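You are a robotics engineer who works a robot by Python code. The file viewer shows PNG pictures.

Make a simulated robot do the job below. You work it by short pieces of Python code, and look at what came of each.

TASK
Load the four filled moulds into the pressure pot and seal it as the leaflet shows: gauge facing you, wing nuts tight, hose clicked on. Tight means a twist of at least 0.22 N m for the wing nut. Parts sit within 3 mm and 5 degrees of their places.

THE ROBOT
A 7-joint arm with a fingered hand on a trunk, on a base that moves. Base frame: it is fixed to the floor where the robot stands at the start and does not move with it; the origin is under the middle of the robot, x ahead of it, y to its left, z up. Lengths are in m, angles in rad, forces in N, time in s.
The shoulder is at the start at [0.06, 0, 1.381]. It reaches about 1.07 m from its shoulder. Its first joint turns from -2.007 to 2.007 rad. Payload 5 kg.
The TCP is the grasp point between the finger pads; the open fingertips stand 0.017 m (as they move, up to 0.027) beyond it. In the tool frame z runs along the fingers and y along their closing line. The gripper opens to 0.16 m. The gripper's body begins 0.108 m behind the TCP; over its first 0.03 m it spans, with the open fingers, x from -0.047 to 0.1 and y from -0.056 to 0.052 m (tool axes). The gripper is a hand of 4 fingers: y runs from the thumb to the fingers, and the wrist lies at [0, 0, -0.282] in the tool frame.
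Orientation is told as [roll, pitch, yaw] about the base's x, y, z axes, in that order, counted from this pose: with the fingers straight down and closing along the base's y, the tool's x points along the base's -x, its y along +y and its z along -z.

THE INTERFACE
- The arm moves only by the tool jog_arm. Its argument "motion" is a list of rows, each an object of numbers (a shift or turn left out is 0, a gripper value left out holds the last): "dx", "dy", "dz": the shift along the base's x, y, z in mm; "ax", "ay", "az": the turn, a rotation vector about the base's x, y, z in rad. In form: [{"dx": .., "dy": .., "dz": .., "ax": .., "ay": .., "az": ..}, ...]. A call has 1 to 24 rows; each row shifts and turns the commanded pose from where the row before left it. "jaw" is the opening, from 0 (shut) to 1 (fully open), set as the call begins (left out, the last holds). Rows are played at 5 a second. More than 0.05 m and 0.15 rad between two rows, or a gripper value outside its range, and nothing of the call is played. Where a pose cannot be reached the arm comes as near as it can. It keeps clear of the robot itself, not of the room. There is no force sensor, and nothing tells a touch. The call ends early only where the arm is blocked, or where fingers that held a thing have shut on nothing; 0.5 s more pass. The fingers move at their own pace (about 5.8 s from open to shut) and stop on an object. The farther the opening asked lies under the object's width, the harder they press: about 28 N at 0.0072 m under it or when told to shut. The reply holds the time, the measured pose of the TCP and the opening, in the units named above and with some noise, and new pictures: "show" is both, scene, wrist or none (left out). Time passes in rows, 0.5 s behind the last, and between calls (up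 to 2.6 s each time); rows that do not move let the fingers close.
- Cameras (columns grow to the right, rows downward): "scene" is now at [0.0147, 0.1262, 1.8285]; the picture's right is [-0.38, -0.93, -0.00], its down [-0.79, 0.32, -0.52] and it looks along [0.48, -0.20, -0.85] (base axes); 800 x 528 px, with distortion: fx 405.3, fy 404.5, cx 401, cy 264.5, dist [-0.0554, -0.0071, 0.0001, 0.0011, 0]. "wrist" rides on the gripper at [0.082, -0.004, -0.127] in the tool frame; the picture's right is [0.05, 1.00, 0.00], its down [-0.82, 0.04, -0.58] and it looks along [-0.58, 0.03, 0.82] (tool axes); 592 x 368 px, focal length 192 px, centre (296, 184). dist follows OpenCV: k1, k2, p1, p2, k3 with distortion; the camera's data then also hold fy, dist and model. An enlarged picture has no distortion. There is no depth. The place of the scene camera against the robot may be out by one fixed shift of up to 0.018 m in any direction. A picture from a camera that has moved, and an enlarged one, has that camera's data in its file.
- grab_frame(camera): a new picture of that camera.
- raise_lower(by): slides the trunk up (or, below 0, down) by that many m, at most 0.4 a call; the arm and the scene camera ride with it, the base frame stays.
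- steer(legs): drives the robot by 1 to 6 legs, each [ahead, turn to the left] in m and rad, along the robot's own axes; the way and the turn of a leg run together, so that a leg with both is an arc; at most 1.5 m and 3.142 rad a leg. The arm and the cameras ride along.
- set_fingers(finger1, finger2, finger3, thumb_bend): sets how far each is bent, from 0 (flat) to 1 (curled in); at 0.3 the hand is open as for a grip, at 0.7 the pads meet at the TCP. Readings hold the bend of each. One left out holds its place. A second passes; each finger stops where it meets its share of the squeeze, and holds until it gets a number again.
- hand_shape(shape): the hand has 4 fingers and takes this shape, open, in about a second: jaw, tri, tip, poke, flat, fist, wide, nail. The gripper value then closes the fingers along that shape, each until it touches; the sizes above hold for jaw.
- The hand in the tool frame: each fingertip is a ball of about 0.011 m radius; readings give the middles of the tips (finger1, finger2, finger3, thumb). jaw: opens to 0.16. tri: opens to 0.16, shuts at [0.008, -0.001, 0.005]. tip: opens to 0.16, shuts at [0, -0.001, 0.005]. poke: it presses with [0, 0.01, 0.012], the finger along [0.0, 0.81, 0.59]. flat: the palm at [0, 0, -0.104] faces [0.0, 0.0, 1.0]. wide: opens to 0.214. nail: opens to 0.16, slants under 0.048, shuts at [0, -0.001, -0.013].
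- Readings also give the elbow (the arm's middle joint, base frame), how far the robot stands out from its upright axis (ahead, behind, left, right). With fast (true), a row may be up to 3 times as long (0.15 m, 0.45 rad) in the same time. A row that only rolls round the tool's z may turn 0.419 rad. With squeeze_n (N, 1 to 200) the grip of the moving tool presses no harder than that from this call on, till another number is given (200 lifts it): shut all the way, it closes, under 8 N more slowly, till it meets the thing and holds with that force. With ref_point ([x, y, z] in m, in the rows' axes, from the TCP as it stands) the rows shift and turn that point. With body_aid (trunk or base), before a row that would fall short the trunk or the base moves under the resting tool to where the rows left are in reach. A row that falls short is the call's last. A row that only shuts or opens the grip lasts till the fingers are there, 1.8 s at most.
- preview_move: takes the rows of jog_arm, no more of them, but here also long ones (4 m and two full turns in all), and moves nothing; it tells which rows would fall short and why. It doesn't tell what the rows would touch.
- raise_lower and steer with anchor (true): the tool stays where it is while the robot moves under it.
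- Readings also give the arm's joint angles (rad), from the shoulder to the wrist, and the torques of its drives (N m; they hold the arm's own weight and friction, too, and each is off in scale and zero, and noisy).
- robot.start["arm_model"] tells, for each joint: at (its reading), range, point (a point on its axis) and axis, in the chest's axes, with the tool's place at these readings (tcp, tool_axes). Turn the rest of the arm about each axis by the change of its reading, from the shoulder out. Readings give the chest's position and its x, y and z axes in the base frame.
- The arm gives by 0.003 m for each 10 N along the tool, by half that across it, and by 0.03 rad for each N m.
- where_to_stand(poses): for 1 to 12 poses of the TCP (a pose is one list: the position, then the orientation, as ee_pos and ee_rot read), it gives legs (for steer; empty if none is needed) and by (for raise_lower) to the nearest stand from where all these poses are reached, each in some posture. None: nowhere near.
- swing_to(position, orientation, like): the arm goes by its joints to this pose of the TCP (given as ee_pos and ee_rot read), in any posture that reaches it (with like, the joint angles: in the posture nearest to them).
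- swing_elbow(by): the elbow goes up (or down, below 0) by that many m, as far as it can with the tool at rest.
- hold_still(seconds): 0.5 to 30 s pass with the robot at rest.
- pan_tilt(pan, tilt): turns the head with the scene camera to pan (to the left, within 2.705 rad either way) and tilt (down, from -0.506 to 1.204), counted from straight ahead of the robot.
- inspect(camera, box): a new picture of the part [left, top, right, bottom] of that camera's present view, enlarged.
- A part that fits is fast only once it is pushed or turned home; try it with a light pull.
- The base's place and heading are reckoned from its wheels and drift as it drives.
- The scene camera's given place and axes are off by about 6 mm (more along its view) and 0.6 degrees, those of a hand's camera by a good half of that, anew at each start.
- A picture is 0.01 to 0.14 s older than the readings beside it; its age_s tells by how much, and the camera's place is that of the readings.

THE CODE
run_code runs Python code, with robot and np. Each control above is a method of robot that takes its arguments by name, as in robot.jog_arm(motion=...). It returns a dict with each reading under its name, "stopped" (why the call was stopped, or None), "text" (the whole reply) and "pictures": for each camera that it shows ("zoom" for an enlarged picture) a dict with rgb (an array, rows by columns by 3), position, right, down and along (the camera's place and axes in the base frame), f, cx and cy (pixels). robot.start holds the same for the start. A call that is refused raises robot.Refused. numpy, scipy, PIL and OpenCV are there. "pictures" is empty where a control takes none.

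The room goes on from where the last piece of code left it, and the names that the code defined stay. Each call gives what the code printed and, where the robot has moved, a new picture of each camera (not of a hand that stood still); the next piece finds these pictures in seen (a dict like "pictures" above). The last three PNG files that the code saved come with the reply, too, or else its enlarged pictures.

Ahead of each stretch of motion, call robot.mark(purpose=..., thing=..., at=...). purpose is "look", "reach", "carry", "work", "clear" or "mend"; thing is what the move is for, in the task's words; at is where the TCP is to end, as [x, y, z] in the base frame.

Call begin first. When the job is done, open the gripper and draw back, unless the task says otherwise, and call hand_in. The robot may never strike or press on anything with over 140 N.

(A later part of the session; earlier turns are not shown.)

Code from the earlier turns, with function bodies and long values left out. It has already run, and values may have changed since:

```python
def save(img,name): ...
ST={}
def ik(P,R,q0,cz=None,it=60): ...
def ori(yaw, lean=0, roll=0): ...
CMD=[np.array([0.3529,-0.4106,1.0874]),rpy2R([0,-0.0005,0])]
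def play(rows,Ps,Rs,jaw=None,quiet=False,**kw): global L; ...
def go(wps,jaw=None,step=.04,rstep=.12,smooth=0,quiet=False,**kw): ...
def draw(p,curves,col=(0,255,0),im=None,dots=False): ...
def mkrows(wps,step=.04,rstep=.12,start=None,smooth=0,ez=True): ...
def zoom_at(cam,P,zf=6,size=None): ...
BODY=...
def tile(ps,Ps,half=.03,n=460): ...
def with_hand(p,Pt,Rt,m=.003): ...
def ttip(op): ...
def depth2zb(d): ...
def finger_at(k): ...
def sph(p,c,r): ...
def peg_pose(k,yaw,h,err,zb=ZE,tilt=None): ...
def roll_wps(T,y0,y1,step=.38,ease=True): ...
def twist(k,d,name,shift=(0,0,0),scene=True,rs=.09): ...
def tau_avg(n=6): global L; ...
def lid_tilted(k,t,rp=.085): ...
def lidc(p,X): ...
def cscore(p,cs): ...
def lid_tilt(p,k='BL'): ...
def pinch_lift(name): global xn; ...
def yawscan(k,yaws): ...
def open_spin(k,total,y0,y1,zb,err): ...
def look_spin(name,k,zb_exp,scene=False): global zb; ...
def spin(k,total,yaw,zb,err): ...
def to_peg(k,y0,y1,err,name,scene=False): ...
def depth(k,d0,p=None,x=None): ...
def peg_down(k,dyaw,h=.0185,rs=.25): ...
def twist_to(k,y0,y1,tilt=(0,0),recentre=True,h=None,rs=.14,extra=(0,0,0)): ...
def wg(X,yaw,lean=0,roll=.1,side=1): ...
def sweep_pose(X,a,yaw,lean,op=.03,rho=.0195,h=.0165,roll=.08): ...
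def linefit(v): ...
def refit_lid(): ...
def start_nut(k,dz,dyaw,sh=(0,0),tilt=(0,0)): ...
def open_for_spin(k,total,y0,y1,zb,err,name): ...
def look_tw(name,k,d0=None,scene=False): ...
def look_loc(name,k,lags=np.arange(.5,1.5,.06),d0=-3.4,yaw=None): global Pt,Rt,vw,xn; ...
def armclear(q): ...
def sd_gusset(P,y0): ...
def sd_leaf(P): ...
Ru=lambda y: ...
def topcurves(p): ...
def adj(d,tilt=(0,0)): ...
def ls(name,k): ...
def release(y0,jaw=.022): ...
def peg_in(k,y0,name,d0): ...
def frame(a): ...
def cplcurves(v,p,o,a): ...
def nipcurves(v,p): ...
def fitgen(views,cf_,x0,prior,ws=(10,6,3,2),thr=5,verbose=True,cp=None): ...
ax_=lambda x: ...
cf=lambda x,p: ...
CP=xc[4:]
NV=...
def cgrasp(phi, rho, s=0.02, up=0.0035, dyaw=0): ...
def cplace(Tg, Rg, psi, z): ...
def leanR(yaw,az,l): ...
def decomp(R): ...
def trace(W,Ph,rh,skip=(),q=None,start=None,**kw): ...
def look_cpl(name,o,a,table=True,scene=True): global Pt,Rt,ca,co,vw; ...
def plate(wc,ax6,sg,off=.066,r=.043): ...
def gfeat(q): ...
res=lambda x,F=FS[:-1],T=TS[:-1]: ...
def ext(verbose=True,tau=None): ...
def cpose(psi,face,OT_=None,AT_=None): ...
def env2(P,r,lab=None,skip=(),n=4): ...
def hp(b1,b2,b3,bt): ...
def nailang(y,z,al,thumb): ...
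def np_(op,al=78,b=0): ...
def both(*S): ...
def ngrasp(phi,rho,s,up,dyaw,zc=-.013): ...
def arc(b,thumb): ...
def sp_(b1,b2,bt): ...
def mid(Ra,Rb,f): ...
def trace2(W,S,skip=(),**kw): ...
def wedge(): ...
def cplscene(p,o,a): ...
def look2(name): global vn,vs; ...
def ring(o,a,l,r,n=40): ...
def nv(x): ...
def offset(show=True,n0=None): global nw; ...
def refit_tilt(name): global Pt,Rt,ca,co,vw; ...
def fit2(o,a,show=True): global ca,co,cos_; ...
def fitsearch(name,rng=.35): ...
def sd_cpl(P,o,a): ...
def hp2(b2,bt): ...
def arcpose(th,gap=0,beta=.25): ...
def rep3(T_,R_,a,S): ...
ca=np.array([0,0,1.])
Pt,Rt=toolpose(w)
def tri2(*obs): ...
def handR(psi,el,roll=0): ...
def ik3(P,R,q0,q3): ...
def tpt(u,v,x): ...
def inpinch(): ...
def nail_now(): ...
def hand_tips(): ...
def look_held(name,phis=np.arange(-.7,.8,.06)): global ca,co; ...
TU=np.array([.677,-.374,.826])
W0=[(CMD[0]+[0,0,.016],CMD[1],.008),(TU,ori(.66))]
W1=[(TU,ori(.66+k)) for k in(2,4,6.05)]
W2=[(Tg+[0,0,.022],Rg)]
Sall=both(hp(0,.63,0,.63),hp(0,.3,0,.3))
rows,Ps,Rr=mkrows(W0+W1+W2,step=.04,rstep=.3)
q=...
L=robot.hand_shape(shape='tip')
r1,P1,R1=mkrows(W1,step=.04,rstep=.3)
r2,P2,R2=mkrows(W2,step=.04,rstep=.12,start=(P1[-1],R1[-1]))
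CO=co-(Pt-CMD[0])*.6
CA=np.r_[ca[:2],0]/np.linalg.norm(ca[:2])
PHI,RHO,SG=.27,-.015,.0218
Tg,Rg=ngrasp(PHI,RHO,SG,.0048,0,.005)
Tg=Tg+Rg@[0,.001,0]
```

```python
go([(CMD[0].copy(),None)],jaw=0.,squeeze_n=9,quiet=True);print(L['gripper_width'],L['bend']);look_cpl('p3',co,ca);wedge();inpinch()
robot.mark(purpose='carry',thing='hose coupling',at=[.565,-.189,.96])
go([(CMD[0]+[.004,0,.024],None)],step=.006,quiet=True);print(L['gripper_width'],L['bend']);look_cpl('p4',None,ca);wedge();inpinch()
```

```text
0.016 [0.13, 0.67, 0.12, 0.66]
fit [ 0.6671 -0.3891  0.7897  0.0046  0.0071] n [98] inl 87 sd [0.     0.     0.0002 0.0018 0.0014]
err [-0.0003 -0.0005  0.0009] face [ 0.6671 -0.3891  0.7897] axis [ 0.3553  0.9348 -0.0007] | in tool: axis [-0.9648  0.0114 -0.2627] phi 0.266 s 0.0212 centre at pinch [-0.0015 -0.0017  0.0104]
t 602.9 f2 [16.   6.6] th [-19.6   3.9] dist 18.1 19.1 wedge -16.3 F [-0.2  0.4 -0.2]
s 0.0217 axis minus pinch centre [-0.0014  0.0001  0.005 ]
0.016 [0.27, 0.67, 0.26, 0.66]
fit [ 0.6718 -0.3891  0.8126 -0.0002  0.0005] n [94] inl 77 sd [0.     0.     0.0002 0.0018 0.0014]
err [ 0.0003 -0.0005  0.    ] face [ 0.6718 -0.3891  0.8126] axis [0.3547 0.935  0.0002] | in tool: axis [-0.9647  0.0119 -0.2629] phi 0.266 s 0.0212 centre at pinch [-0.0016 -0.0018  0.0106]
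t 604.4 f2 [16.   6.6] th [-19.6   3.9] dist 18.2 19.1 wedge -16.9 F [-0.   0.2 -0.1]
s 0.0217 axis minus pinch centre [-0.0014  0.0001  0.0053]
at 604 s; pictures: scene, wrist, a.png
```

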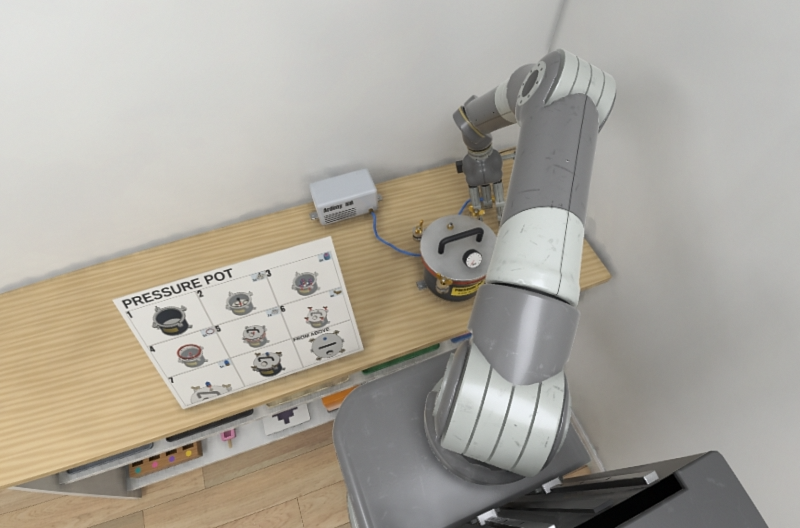

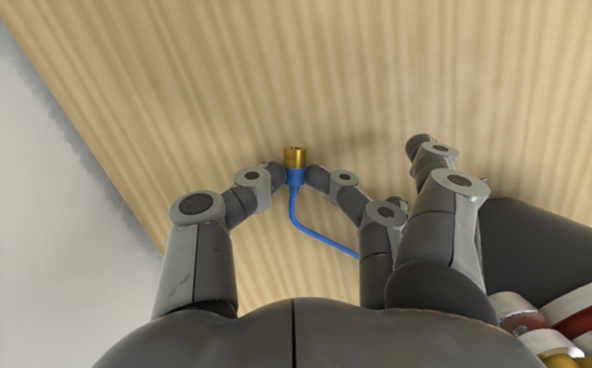

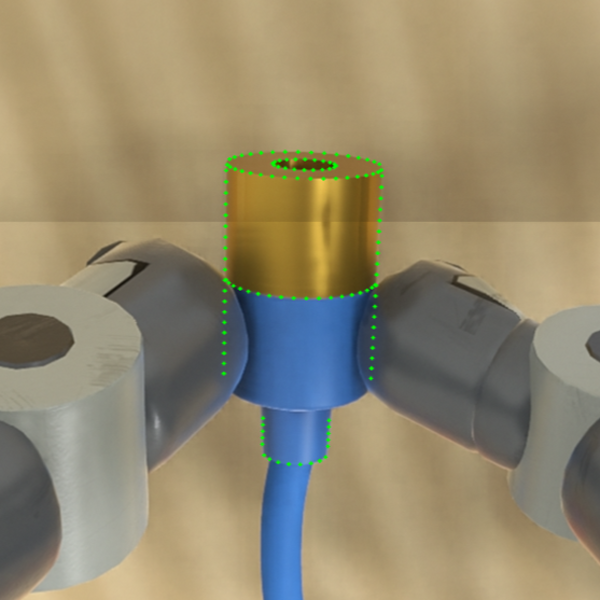

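```python
def hand_S():
    Pc,rc,lc=hand_tips();N=[]
    for i,sg in((35,1),(71,-1)):
        d=Pc[i]-Pc[i-1];d/=np.linalg.norm(d);n=np.array([0,d[2],-d[1]])*sg;N+=[Pc[i]+d*.011+n*.007+[x,0,0] for x in(-.006,0,.006)]
    return np.vstack([Pc,BODY[:,:3],N]),np.r_[rc,BODY[:,3],[.001]*6],lc+['b%d'%i for i in range(len(BODY))]+['n2']*3+['nt']*3
S6=hand_S();OT=Rt.T@(co-Pt);AT=Rt.T@ca
def anvil(yaw,h,s=.0217):
    a=np.array([np.cos(yaw),np.sin(yaw),0]);b=np.array([0,0,-1.]);b=b-AT*(b@AT);b/=np.linalg.norm(b);z=np.array([0,0,1.])
    R=np.c_[a,z,np.cross(a,z)]@np.c_[AT,b,np.cross(AT,b)].T;return np.r_[NV[:2],NV[2]+.01+h]-R@(OT+AT*s),R
for yaw in(.2,0,-.2,-.35,-.5,-.7):
    T_,R_=anvil(yaw,-.007);print(yaw,env2(S6[0]@R_.T+T_,S6[1],S6[2],(),4))
YA=-.35;TA,RA=anvil(YA,.012);y0=decomp(CMD[1])[0]
W=[(np.array([.705,-.345,.865]),leanR(y0-.2,1.15,.27)),(np.array([.715,-.29,.925]),leanR(.55,.85,.25)),(np.array([.675,-.23,.975]),leanR(.05,.35,.25)),(TA+[.03,-.006,.012],leanR(YA+.08,YA+.15,.265)),(TA,RA)]
trace2(W,S6,step=.04,rstep=.3)
```

```text
0.2 [(1, 'nutBL', 'd3.2.5'), (6, 'nipple', 'd4.2.5'), (11, 'pot', 'n2'), (13, 'earBL', 'd3.2.5')]
0 [(5, 'nipple', 'd4.2.5'), (9, 'nutBL', 'd3.2.5'), (11, 'pot', 'n2'), (12, 'earBL', 'd3.2.5')]
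-0.2 [(5, 'nipple', 'd4.2.5'), (11, 'pot', 'n2'), (13, 'nutBL', 'd1.2.5'), (16, 'earBL', 'd3.2.5')]
-0.35 [(5, 'nipple', 'd4.2.5'), (7, 'nutBL', 'd1.2.5'), (11, 'pot', 'n2'), (23, 'earBL', 'd3.2.5')]
-0.5 [(5, 'nipple', 'd4.2.5'), (11, 'nutBL', 'd1.2.5'), (11, 'pot', 'n2'), (26, 'earBL', 'd1.2.5')]
-0.7 [(5, 'nipple', 'd4.2.5'), (11, 'pot', 'n2'), (20, 'handle', 'd4.1.4'), (21, 'nutBL', 'd1.2.5')]
0 [ 0.678 -0.367  0.823] [(18, 'table', 'd3.2.5'), (31, 'earBR', 'd3.0.5')] 316 [ 0.71  1.22  0.39  1.28 -1.17  0.97 -2.91] 
1 [ 0.691 -0.356  0.844] [(33, 'earBR', 'd3.1.4'), (38, 'table', 'd3.2.5')] 315 [ 0.68  1.2   0.39  1.25 -1.14  1.03 -2.86] 
2 [ 0.705 -0.345  0.865] [(39, 'earBR', 'd1.2.2'), (49, 'nutBR', 'd1.2.3')] 315 [ 0.65  1.18  0.39  1.21 -1.11  1.1  -2.81] 
3 [ 0.708 -0.327  0.885] [(19, 'earBR', 'd1.2.5'), (30, 'nutBR', 'd1.2.5')] 314 [ 0.62  1.15  0.39  1.21 -1.08  1.16 -2.69] 
4 [ 0.712 -0.308  0.905] [(23, 'earBR', 'd1.2.5'), (27, 'nutBR', 'd1.2.2')] 315 [ 0.6   1.12  0.39  1.21 -1.05  1.21 -2.58] 
5 [ 0.715 -0.29   0.925] [(34, 'wallB', 'b20'), (35, 'pot', 'd1.2.5')] 316 [ 0.57  1.09  0.38  1.21 -1.01  1.27 -2.46] 
6 [ 0.702 -0.27   0.942] [(33, 'pot', 'd1.2.5'), (40, 'wallB', 'b20')] 317 [ 0.56  1.04  0.38  1.26 -0.97  1.3  -2.31] 
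7 [ 0.688 -0.25   0.958] [(45, 'pot', 'd1.2.5'), (46, 'nutBL', 'd1.2.5')] 319 [ 0.56  0.99  0.38  1.32 -0.93  1.33 -2.17] 
8 [ 0.675 -0.23   0.975] [(44, 'nutBL', 'd1.2.5'), (56, 'wallB', 'b20')] 320 [ 0.56  0.93  0.38  1.37 -0.88  1.35 -2.02] 
9 [ 0.649 -0.218  0.976] [(34, 'nutBL', 'd1.2.5'), (51, 'nutBR', 'nt')] 316 [ 0.59  0.89  0.39  1.47 -0.83  1.31 -1.92] 
10 [ 0.622 -0.206  0.977] [(34, 'nutBL', 'd1.2.5'), (39, 'nutBR', 'd4.2.5')] 310 [ 0.63  0.84  0.4   1.56 -0.77  1.27 -1.82] 
11 [ 0.596 -0.194  0.979] [(36, 'nipple', 'n2'), (36, 'nutBL', 'd1.2.5')] 303 [ 0.66  0.8   0.41  1.65 -0.71  1.23 -1.73] 
12 [ 0.58  -0.19   0.972] [(25, 'nipple', 'n2'), (29, 'nutBL', 'd1.2.5')] 296 [ 0.69  0.78  0.41  1.71 -0.68  1.17 -1.68] 
13 [ 0.57  -0.188  0.968] [(19, 'nipple', 'n2'), (25, 'nutBL', 'd1.2.5')] 293 [ 0.7   0.77  0.41  1.75 -0.66  1.14 -1.65] 
14 [ 0.566 -0.188  0.967] [(17, 'nipple', 'n2'), (24, 'nutBL', 'd1.2.5')] 292 [ 0.71  0.77  0.41  1.76 -0.65  1.13 -1.64]
at 604 s; pictures: none, as the robot has not moved
```

```python
YA=-.55;TA,RA=anvil(YA,.010);aA=np.array([np.cos(YA),np.sin(YA),0])
W=[(np.array([.708,-.345,.865]),leanR(y0-.2,1.15,.27)),(np.array([.718,-.29,.925]),leanR(.5,.85,.25)),(np.array([.675,-.235,.972]),leanR(-.1,.2,.25)),(TA+aA*.034+[0,0,.004],RA)]
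robot.mark(purpose='carry',thing='hose coupling',at=TA.tolist())
ok=go(W[:2],step=.012,rstep=.09,smooth=1,quiet=True);print(L['gripper_width']);look_cpl('p5',None,ca);wedge();inpinch()
v2=zoom_at('scene',[.68,-.17,.86],4);save(v2['rgb'],'c.png')
```

```text
0.016
fit [ 0.699  -0.3031  0.9146  0.0038  0.0078] n [94] inl 90 sd [0.     0.     0.0002 0.0017 0.0013]
err [-0.0012  0.0005  0.0008] face [ 0.699  -0.3031  0.9146] axis [0.8597 0.51   0.0283] | in tool: axis [-0.9653  0.0202 -0.2603] phi 0.263 s 0.0212 centre at pinch [-0.0016 -0.0018  0.0107]
t 607.7 f2 [16.   6.6] th [-19.6   3.9] dist 18.2 19.1 wedge -17.1 F [ 0.7  0.5 -0. ]
s 0.0217 axis minus pinch centre [-0.0014  0.      0.0053]
at 608 s; pictures: scene, wrist, a.png, c.png
```

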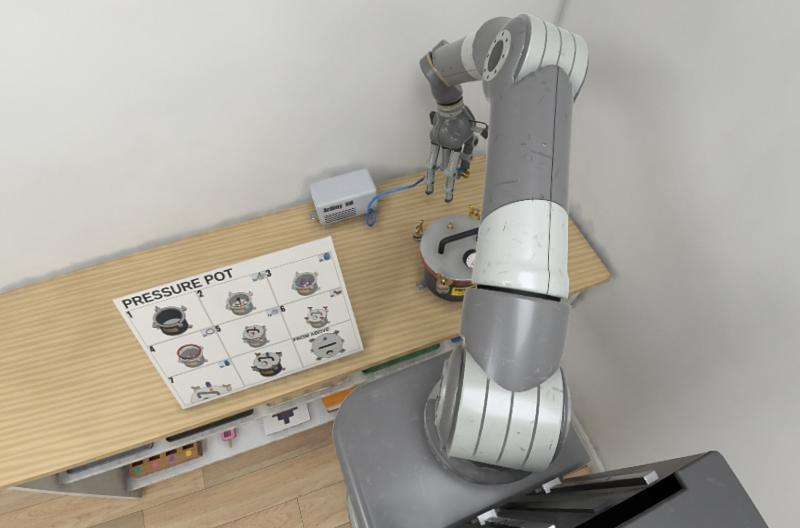

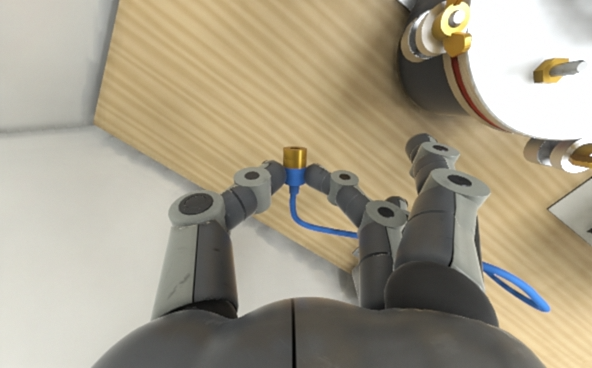

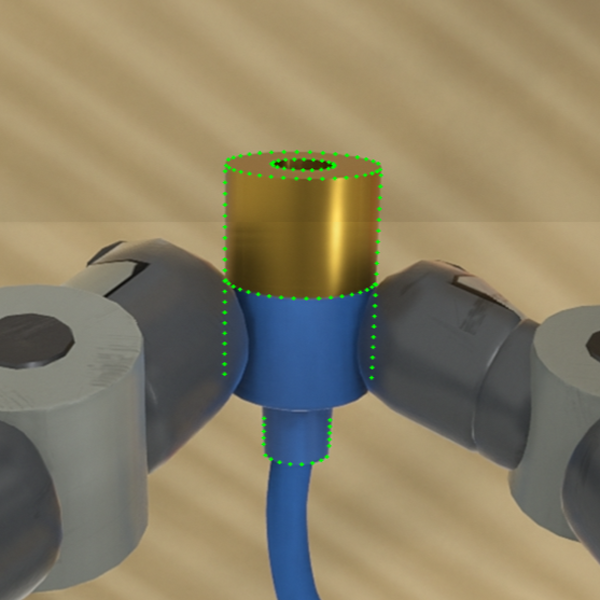

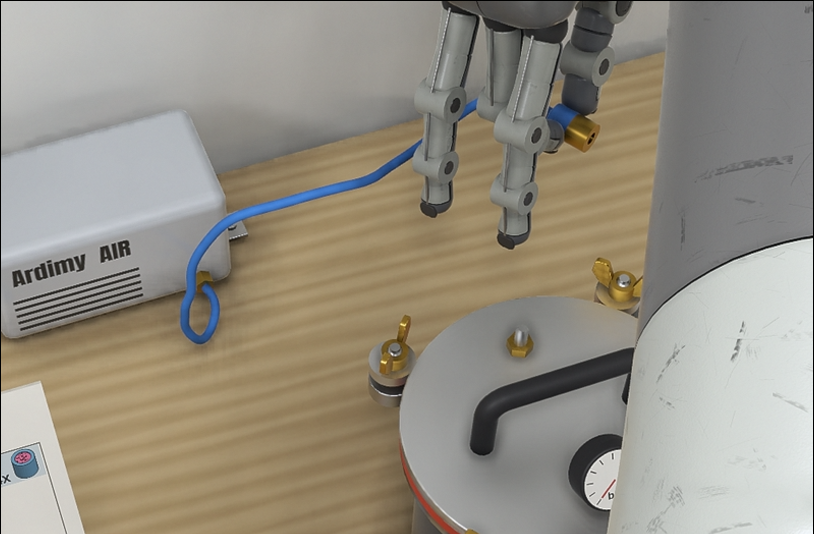

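```python
ok=go(W[2:],step=.014,rstep=.1,smooth=1,quiet=True);print(L['gripper_width']);look_cpl('p6',None,ca);wedge();inpinch()
vn=with_hand(zoom_at('wrist',[NV[0],NV[1],.928],6,(98,61)),Pt,Rt,.0005);vs=with_hand(zoom_at('scene',[NV[0]+.01,NV[1],.94],6,(133,88)),Pt,Rt,.0005)
C=[np.array(NV[:3])+[i,j,0] for i in np.arange(-.004,.0041,.001) for j in np.arange(-.004,.0041,.001)];n0=C[int(cscore(vn,[nipcurves(nv(c),vn) for c in C]).argmax())]
x,V=fitgen([vn],lambda x,p:nipcurves(nv(x),p),n0,[.002,.002,.0003],ws=(8,4,2),cp=[1e-6]*6);nw=x
save(tile([dict(vn,rgb=draw(vn,nipcurves(nv(x),vn),dots=True)),vs],[[NV[0],NV[1],.928],[NV[0]+.01,NV[1],.94]],.035,700),'b.png')
```

```text
0.0158
fit [ 0.5752 -0.1936  0.9583 -0.0182 -0.0013] n [99] inl 91 sd [0.     0.     0.0002 0.0018 0.0013]
err [ 0.0002  0.0019 -0.    ] face [ 0.5752 -0.1936  0.9583] axis [ 0.8564 -0.516  -0.0172] | in tool: axis [-0.9699  0.0215 -0.2426] phi 0.245 s 0.0212 centre at pinch [-0.0015 -0.0018  0.0107]
t 611.3 f2 [16.   6.6] th [-19.6   3.9] dist 18.3 19.1 wedge -17.2 F [ 0.3  0.4 -0.3]
s 0.0216 axis minus pinch centre [-0.0013  0.      0.0054]
fit [ 0.5633 -0.1894  0.9328] n [77] inl 69 sd [0.     0.     0.0005]
at 611 s; pictures: scene, wrist, a.png, b.png
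```

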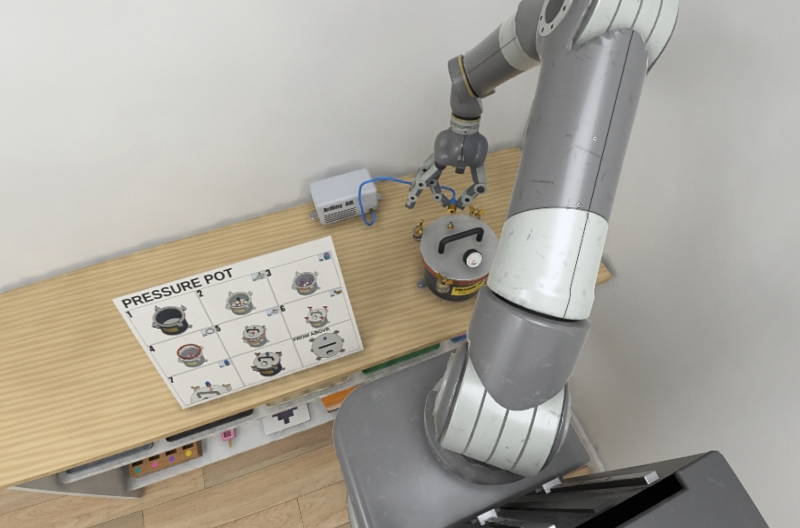

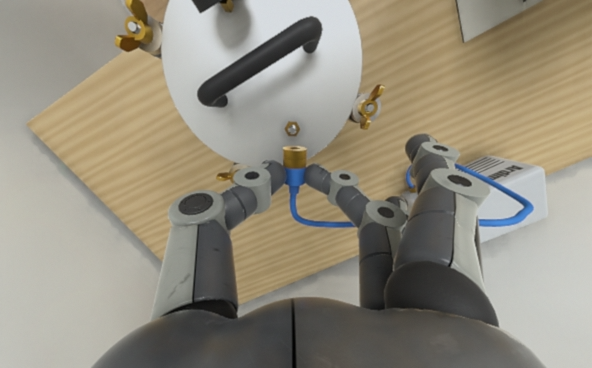

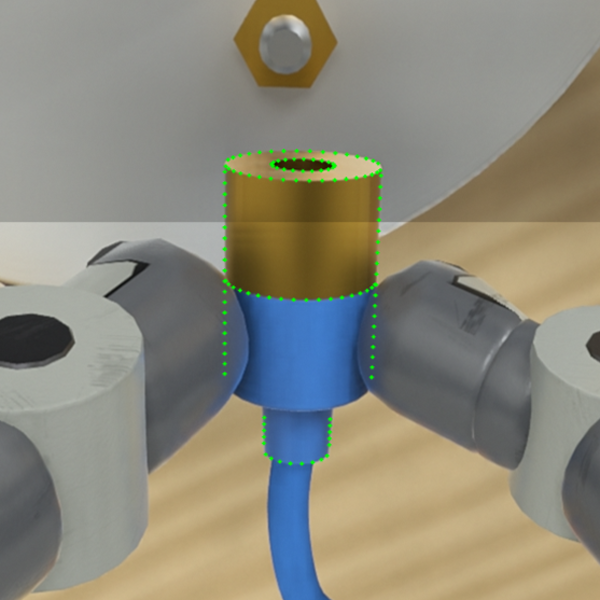

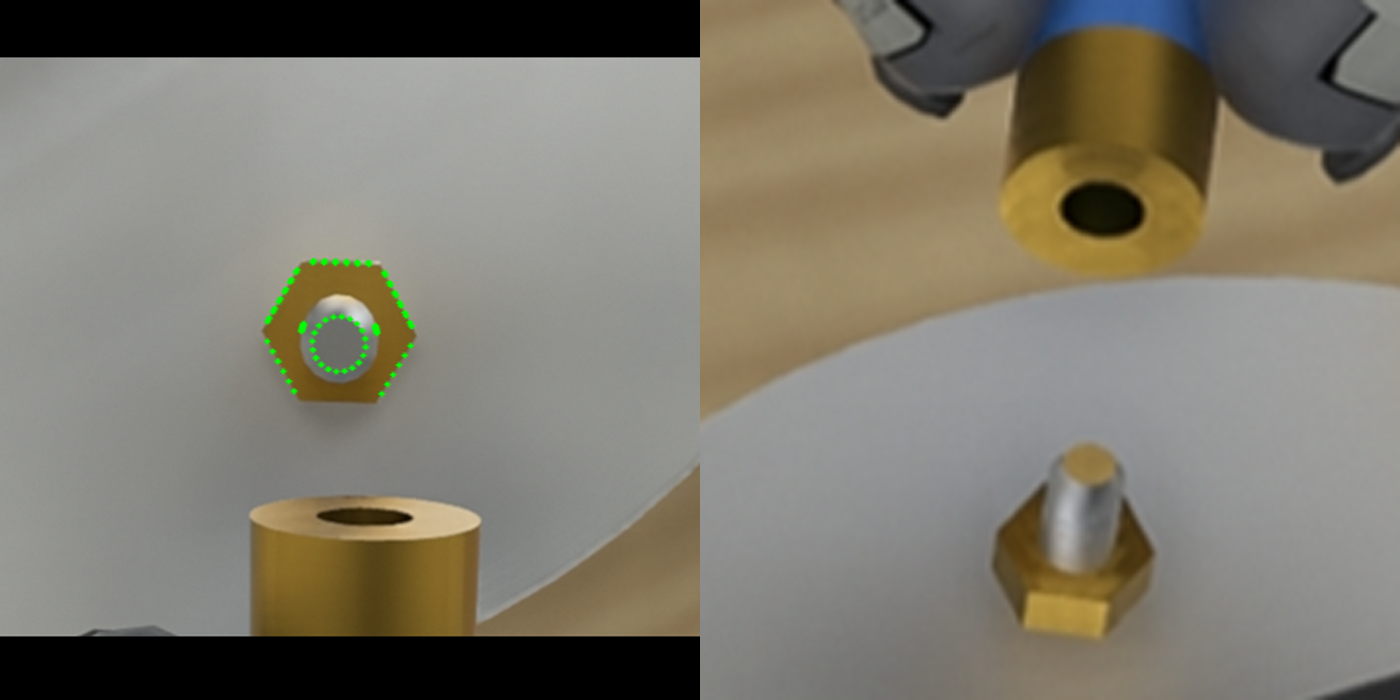

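```python
import inspect as _i
r=robot.grab_frame(camera='scene'); 
from PIL import Image
Image.fromarray(r['pictures']['scene']['rgb']).save('a.png')
r=robot.grab_frame(camera='wrist'); Image.fromarray(r['pictures']['wrist']['rgb']).save('b.png')
print(r['text'])
print(CMD)
```

```text
taken
[array([ 0.5953, -0.2057,  0.9686]), array([[-0.816 ,  0.5328, -0.2241],
       [ 0.5148,  0.8462,  0.1374],
       [ 0.2629, -0.0032, -0.9648]])]
at 611 s; pictures: a.png, b.png
```

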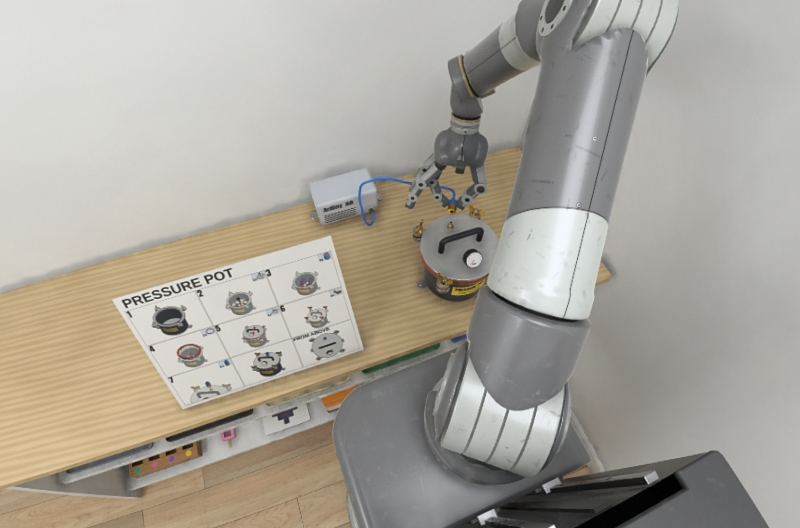

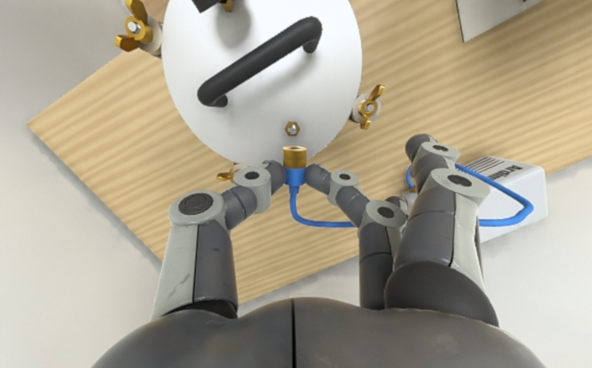

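```python
look_cpl('an0',None,ca);wedge();inpinch()
print(nw, NV)
pp=co+ca*.0225
sh=nw-pp; print(sh)
print(L['fingertips'],L['joint angles'])
S6=hand_S()
T1=CMD[0]+np.r_[sh[:2],0]+[0,0,-.008]
trace2([(T1,RA),(T1+[0,0,-.017],RA)],S6,step=.01)
```

```text
fit [ 0.5752 -0.1936  0.9583  0.     -0.    ] n [99] inl 92 sd [0.     0.     0.0002 0.0018 0.0013]
err [ 0.0002  0.0019 -0.    ] face [ 0.5752 -0.1936  0.9583] axis [ 0.8564 -0.516  -0.0172] | in tool: axis [-0.9699  0.0215 -0.2427] phi 0.245 s 0.0212 centre at pinch [-0.0015 -0.0018  0.0107]
t 611.3 f2 [16.   6.6] th [-19.6   3.9] dist 18.3 19.1 wedge -17.2 F [ 0.3  0.4 -0.3]
s 0.0216 axis minus pinch centre [-0.0013  0.      0.0054]
[ 0.5633 -0.1894  0.9328] [ 0.5647 -0.189   0.934   0.0026  0.0038  0.9209  0.008  -0.0256]
[-0.0311  0.0158 -0.0251]
[[0.0296, 0.0937, 0.005], [-0.001, 0.016, 0.0066], [-0.0302, 0.0941, 0.0042], [-0.0002, -0.0196, 0.0039]] [0.717, 0.817, 0.401, 1.642, -0.62, 1.189, -1.538]
0 [ 0.595 -0.206  0.969] [(29, 'nutBR', 'd4.2.5'), (31, 'nipple', 'n2')] 324 [ 0.72  0.82  0.4   1.63 -0.62  1.2  -1.54] 
1 [ 0.587 -0.202  0.967] [(24, 'nipple', 'n2'), (30, 'pot', 'n2')] 318 [ 0.72  0.81  0.4   1.67 -0.62  1.17 -1.53] 
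2 [ 0.58  -0.198  0.965] [(18, 'nipple', 'n2'), (28, 'nutBL', 'd1.2.5')] 312 [ 0.73  0.8   0.4   1.7  -0.61  1.15 -1.52] 
3 [ 0.572 -0.194  0.963] [(14, 'nipple', 'n2'), (24, 'nutBL', 'd1.2.5')] 306 [ 0.73  0.79  0.41  1.73 -0.6   1.13 -1.51] 
4 [ 0.564 -0.19   0.961] [(11, 'nipple', 'n2'), (21, 'nutBL', 'd1.2.5')] 300 [ 0.74  0.77  0.41  1.76 -0.6   1.1  -1.49] 
5 [ 0.564 -0.19   0.952] [(7, 'nipple', 'd2.2.5'), (14, 'nutBL', 'd1.2.5')] 296 [ 0.73  0.79  0.4   1.76 -0.6   1.09 -1.48] 
6 [ 0.564 -0.19   0.947] [(4, 'nipple', 'd2.2.5'), (11, 'nutBL', 'd1.2.5')] 294 [ 0.73  0.8   0.4   1.76 -0.6   1.08 -1.48] 
7 [ 0.564 -0.19   0.945] [(2, 'nipple', 'd2.2.5'), (8, 'pot', 'n2')] 292 [ 0.73  0.8   0.4   1.76 -0.6   1.07 -1.48] 
8 [ 0.564 -0.19   0.944] [(2, 'nipple', 'd2.2.5'), (7, 'pot', 'n2')] 292 [ 0.73  0.81  0.4   1.76 -0.6   1.07 -1.48]
at 611 s; pictures: a.png
```

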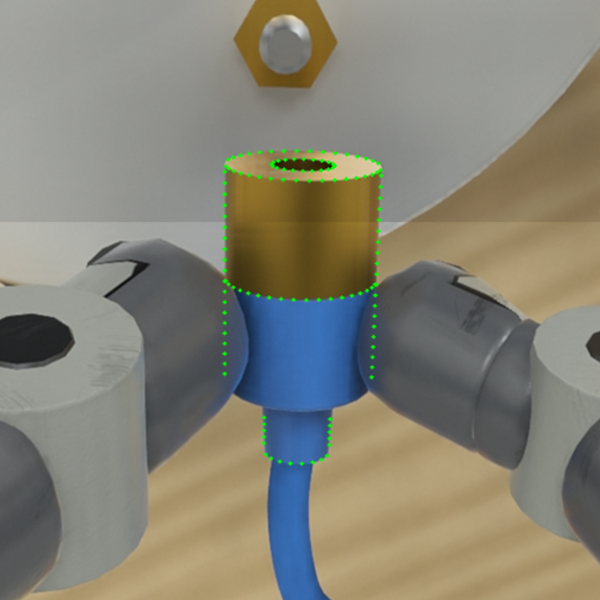

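```python
T1=CMD[0]+np.r_[sh[:2],0]+[0,.001,-.012]
robot.mark(purpose='mend',thing='hose coupling',at=T1.tolist())
go([(T1,RA)],step=.012)
look_cpl('an1',None,ca);wedge();inpinch();look2('an1')
print(co+ca*.0225-nw)
```

```text
t 612.7 stop None pos [0.5651, -0.1872, 0.9571] rot [-0.002, 0.263, -0.562] w 0.0158 | cmd [ 0.5641 -0.1889  0.9566] [-0.0034  0.266  -0.5628]
  q [0.733, 0.777, 0.405, 1.77, -0.595, 1.086, -1.485] tau [0.06, -25.32, 8.62, -6.0, 0.77, 0.2, 0.2] elbow [0.3532, -0.1852, 1.5104] chest 1.2595
  tips [[0.0296, 0.0937, 0.005], [-0.001, 0.016, 0.0066], [-0.0302, 0.0941, 0.0042], [-0.0002, -0.0196, 0.0039]] [0.27, 0.67, 0.26, 0.66]
fit [ 0.5457 -0.1766  0.9472  0.002  -0.0007] n [99] inl 90 sd [0.     0.     0.0002 0.0017 0.0013]
err [0.0019 0.0023 0.001 ] face [ 0.5457 -0.1766  0.9472] axis [ 0.8589 -0.5119 -0.013 ] | in tool: axis [-0.9694  0.0221 -0.2446] phi 0.247 s 0.0212 centre at pinch [-0.0015 -0.0018  0.0107]
t 612.7 f2 [16.   6.6] th [-19.6   3.9] dist 18.3 19.1 wedge -17.2 F [-0.4 -0.3  0.7]
s 0.0216 axis minus pinch centre [-0.0014  0.      0.0054]
[0.0018 0.0013 0.0141]
at 613 s; pictures: scene, wrist, a.png, b.png
```

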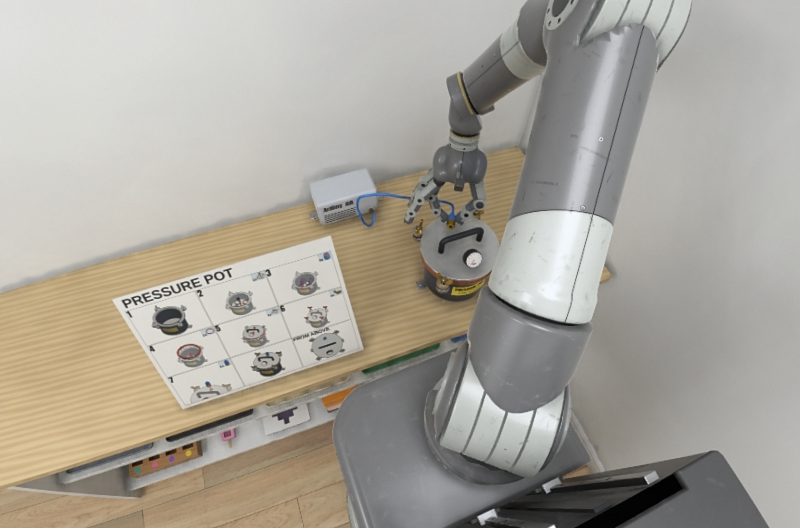

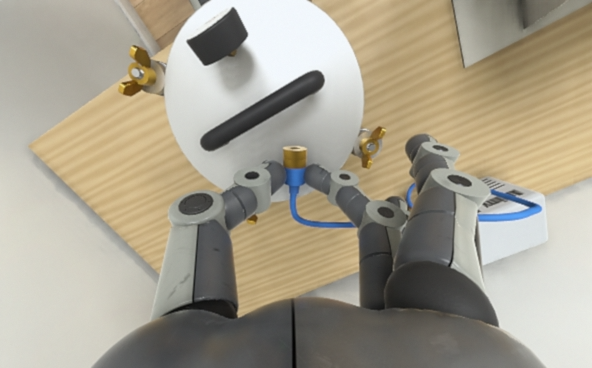

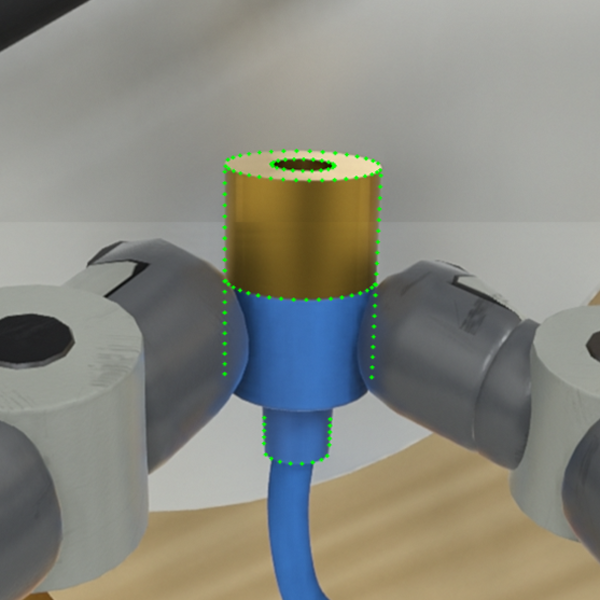

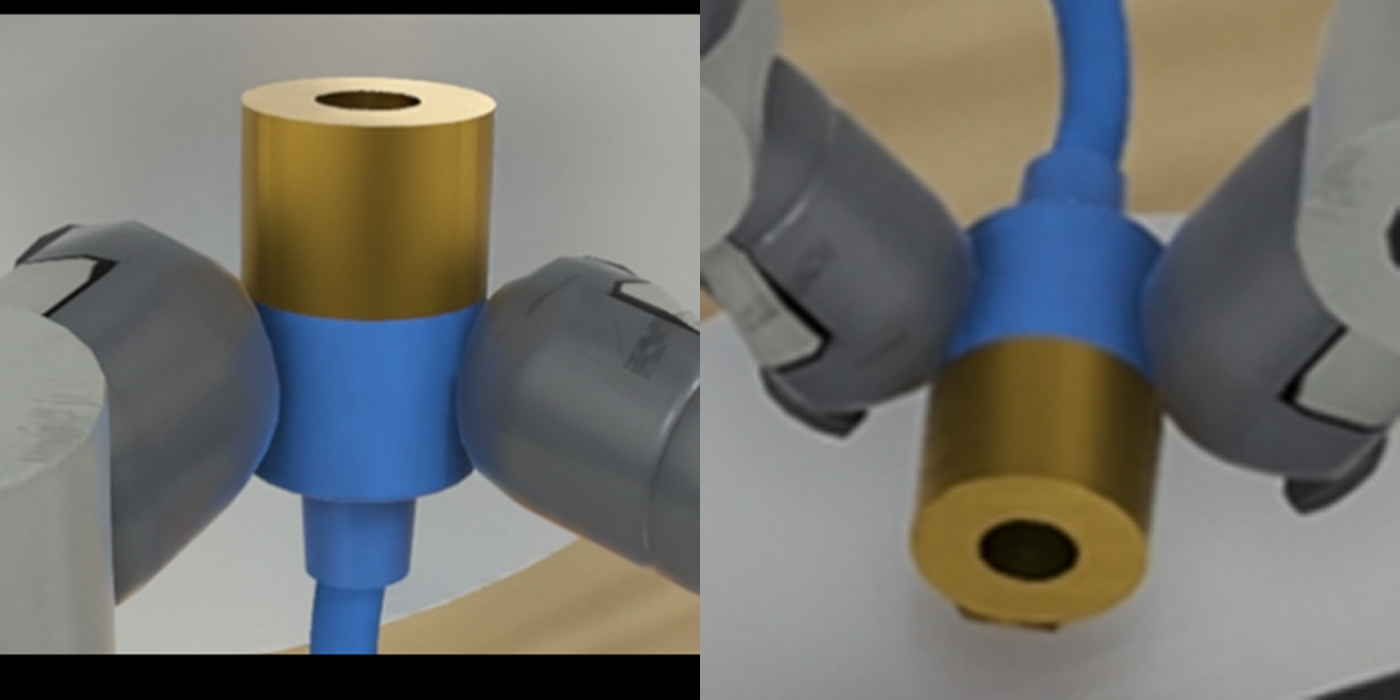

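```python
print([(k,list(v.keys())) for k,v in list(ST.items())[-6:]])
save(tile([dict(vs,rgb=draw(vs,nipcurves(NV,vs)+cplcurves(CP,vs,co,ca),dots=True))],[[NV[0],NV[1],.94]],.03,900),'b.png')
```

```text
[('p3', ['v', 'T', 'c']), ('p4', ['v', 'T', 'c']), ('p5', ['v', 'T', 'c']), ('p6', ['v', 'T', 'c']), ('an0', ['v', 'T', 'c']), ('an1', ['v', 'T', 'c', 'vs', 'vn'])]
at 613 s; pictures: b.png
```

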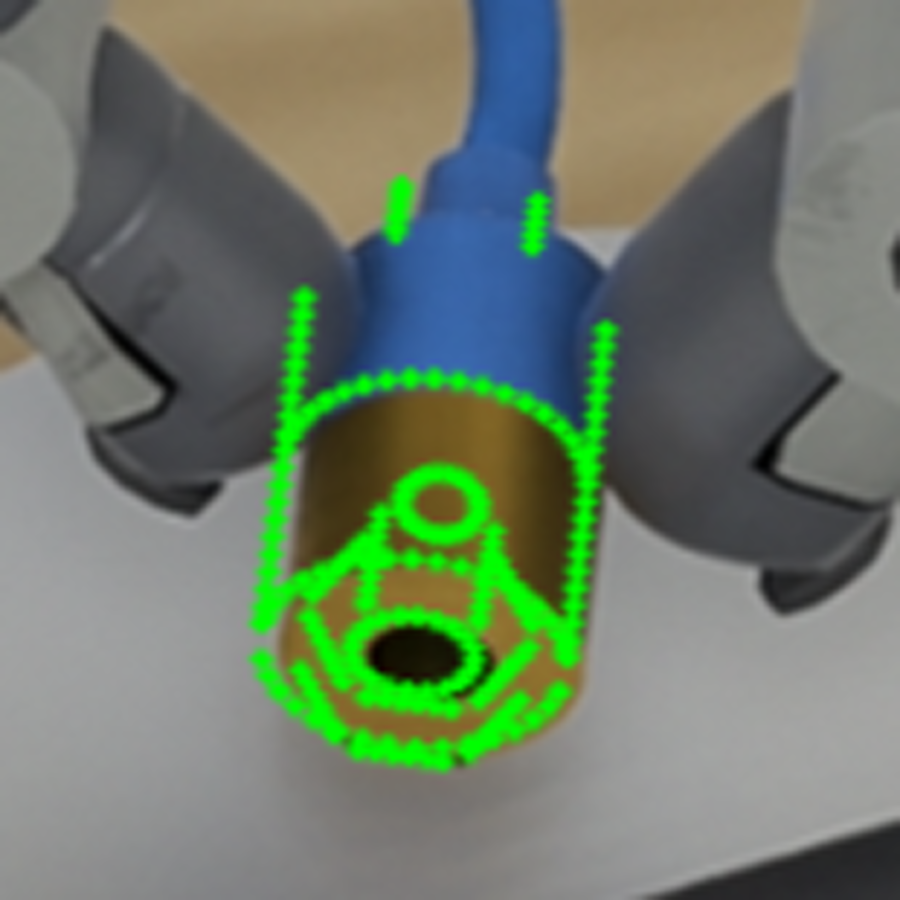

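```python
T2=T1+[0,0,-.009]
robot.mark(purpose='mend',thing='hose coupling',at=T2.tolist())
go([(T2,RA)],step=.003)
look_cpl('an2',None,ca);wedge();inpinch();look2('an2')
```

```text
t 613.5 stop None pos [0.5649, -0.1891, 0.9527] rot [-0.002, 0.263, -0.564] w 0.0164 | cmd [ 0.5641 -0.1889  0.9476] [-0.0034  0.266  -0.5628]
  q [0.731, 0.785, 0.401, 1.766, -0.597, 1.079, -1.48] tau [-0.65, -20.66, 7.01, -4.18, 0.27, -0.68, 0.27] elbow [0.3539, -0.1878, 1.5102] chest 1.2599
  tips [[0.0296, 0.0937, 0.005], [-0.0005, 0.0157, 0.0043], [-0.0302, 0.0941, 0.0042], [0.0001, -0.0193, 0.0029]] [0.27, 0.68, 0.26, 0.65]
fit [ 0.545  -0.1778  0.9433  0.0053  0.001 ] n [99] inl 81 sd [0.     0.     0.0002 0.0018 0.0013]
err [0.0012 0.0011 0.0049] face [ 0.545  -0.1778  0.9433] axis [ 0.857  -0.5153 -0.0083] | in tool: axis [-0.9681  0.021  -0.2498] phi 0.253 s 0.0212 centre at pinch [-0.0012 -0.0019  0.0094]
t 613.5 f2 [15.7  4.3] th [-19.3   2.9] dist 18.3 18.7 wedge -18.6 F [-0.9  0.4 12.1]
s 0.0217 axis minus pinch centre [-0.0015 -0.      0.0057]
at 613 s; pictures: scene, wrist, a.png, b.png
```

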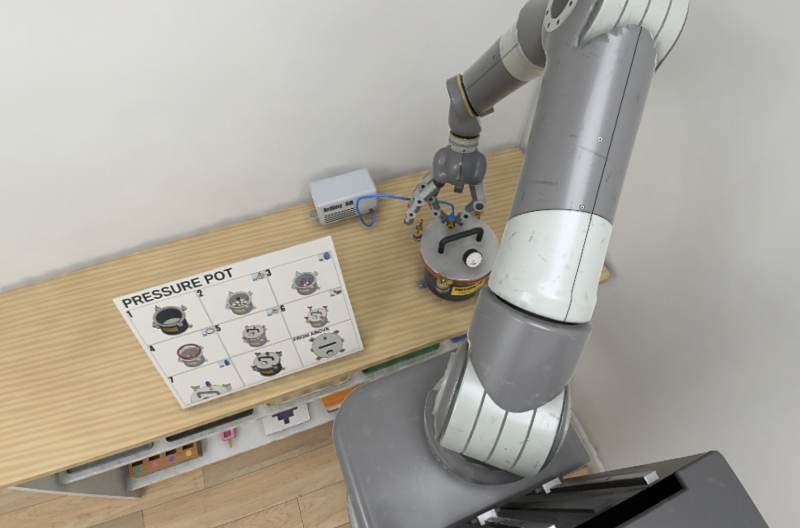

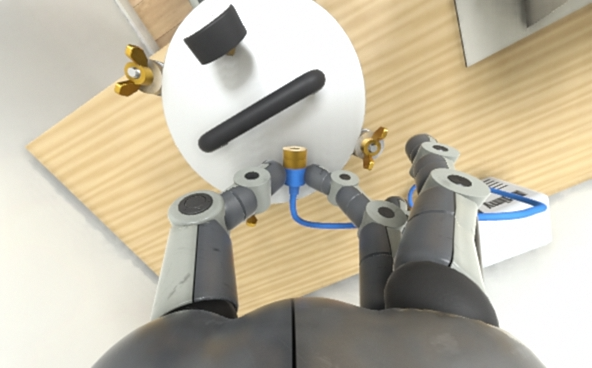

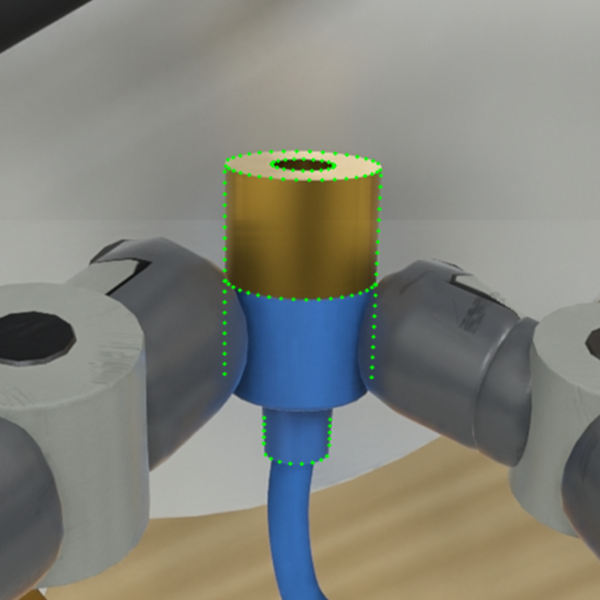

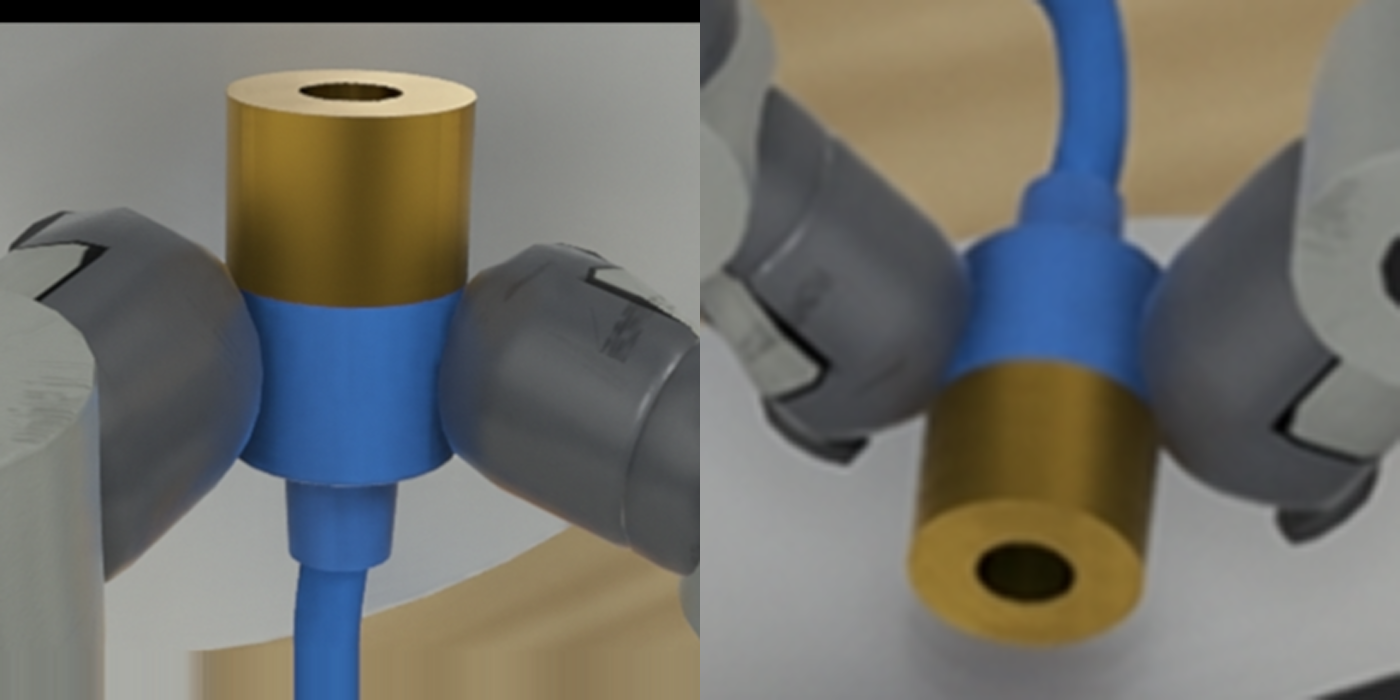

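```python
T3=T2+[0,0,-.004]
robot.mark(purpose='mend',thing='hose coupling',at=T3.tolist())
go([(T3,RA)],step=.001,jaw=0,squeeze_n=5)
look_cpl('an3',None,ca);wedge();inpinch();look2('an3')
```

```text
t 614.7 stop None pos [0.5657, -0.1893, 0.9436] rot [-0.002, 0.263, -0.562] w 0.0154 | cmd [ 0.5641 -0.1889  0.9436] [-0.0034  0.266  -0.5628]
  q [0.728, 0.799, 0.396, 1.768, -0.597, 1.061, -1.473] tau [-0.27, -25.51, 9.07, -4.85, 0.87, 0.16, 0.3] elbow [0.3572, -0.1911, 1.5021] chest 1.2601
  tips [[0.0296, 0.1011, 0.001], [-0.0003, 0.0169, 0.006], [-0.0302, 0.1009, 0.001], [0.0005, -0.0213, 0.0043]] [0.21, 0.67, 0.22, 0.66]
fit [ 0.5464 -0.1795  0.937  -0.0124  0.0037] n [27] inl 17 sd [0.0001 0.0001 0.0004 0.0056 0.0029]
err [ 0.0014  0.0003 -0.0005] face [ 0.5464 -0.1795  0.937 ] axis [ 0.856  -0.5165 -0.0214] | in tool: axis [-0.9712  0.0175 -0.2378] phi 0.240 s 0.0197 centre at pinch [-0.0005 -0.0021  0.0067]
t 614.7 f2 [16.9  6. ] th [-21.3   4.3] dist 19.0 19.3 wedge -4.9 F [-0.3 -1.   1.5]
s 0.0195 axis minus pinch centre [-0.0004  0.0001  0.0016]
at 615 s; pictures: scene, wrist, a.png, b.png
```

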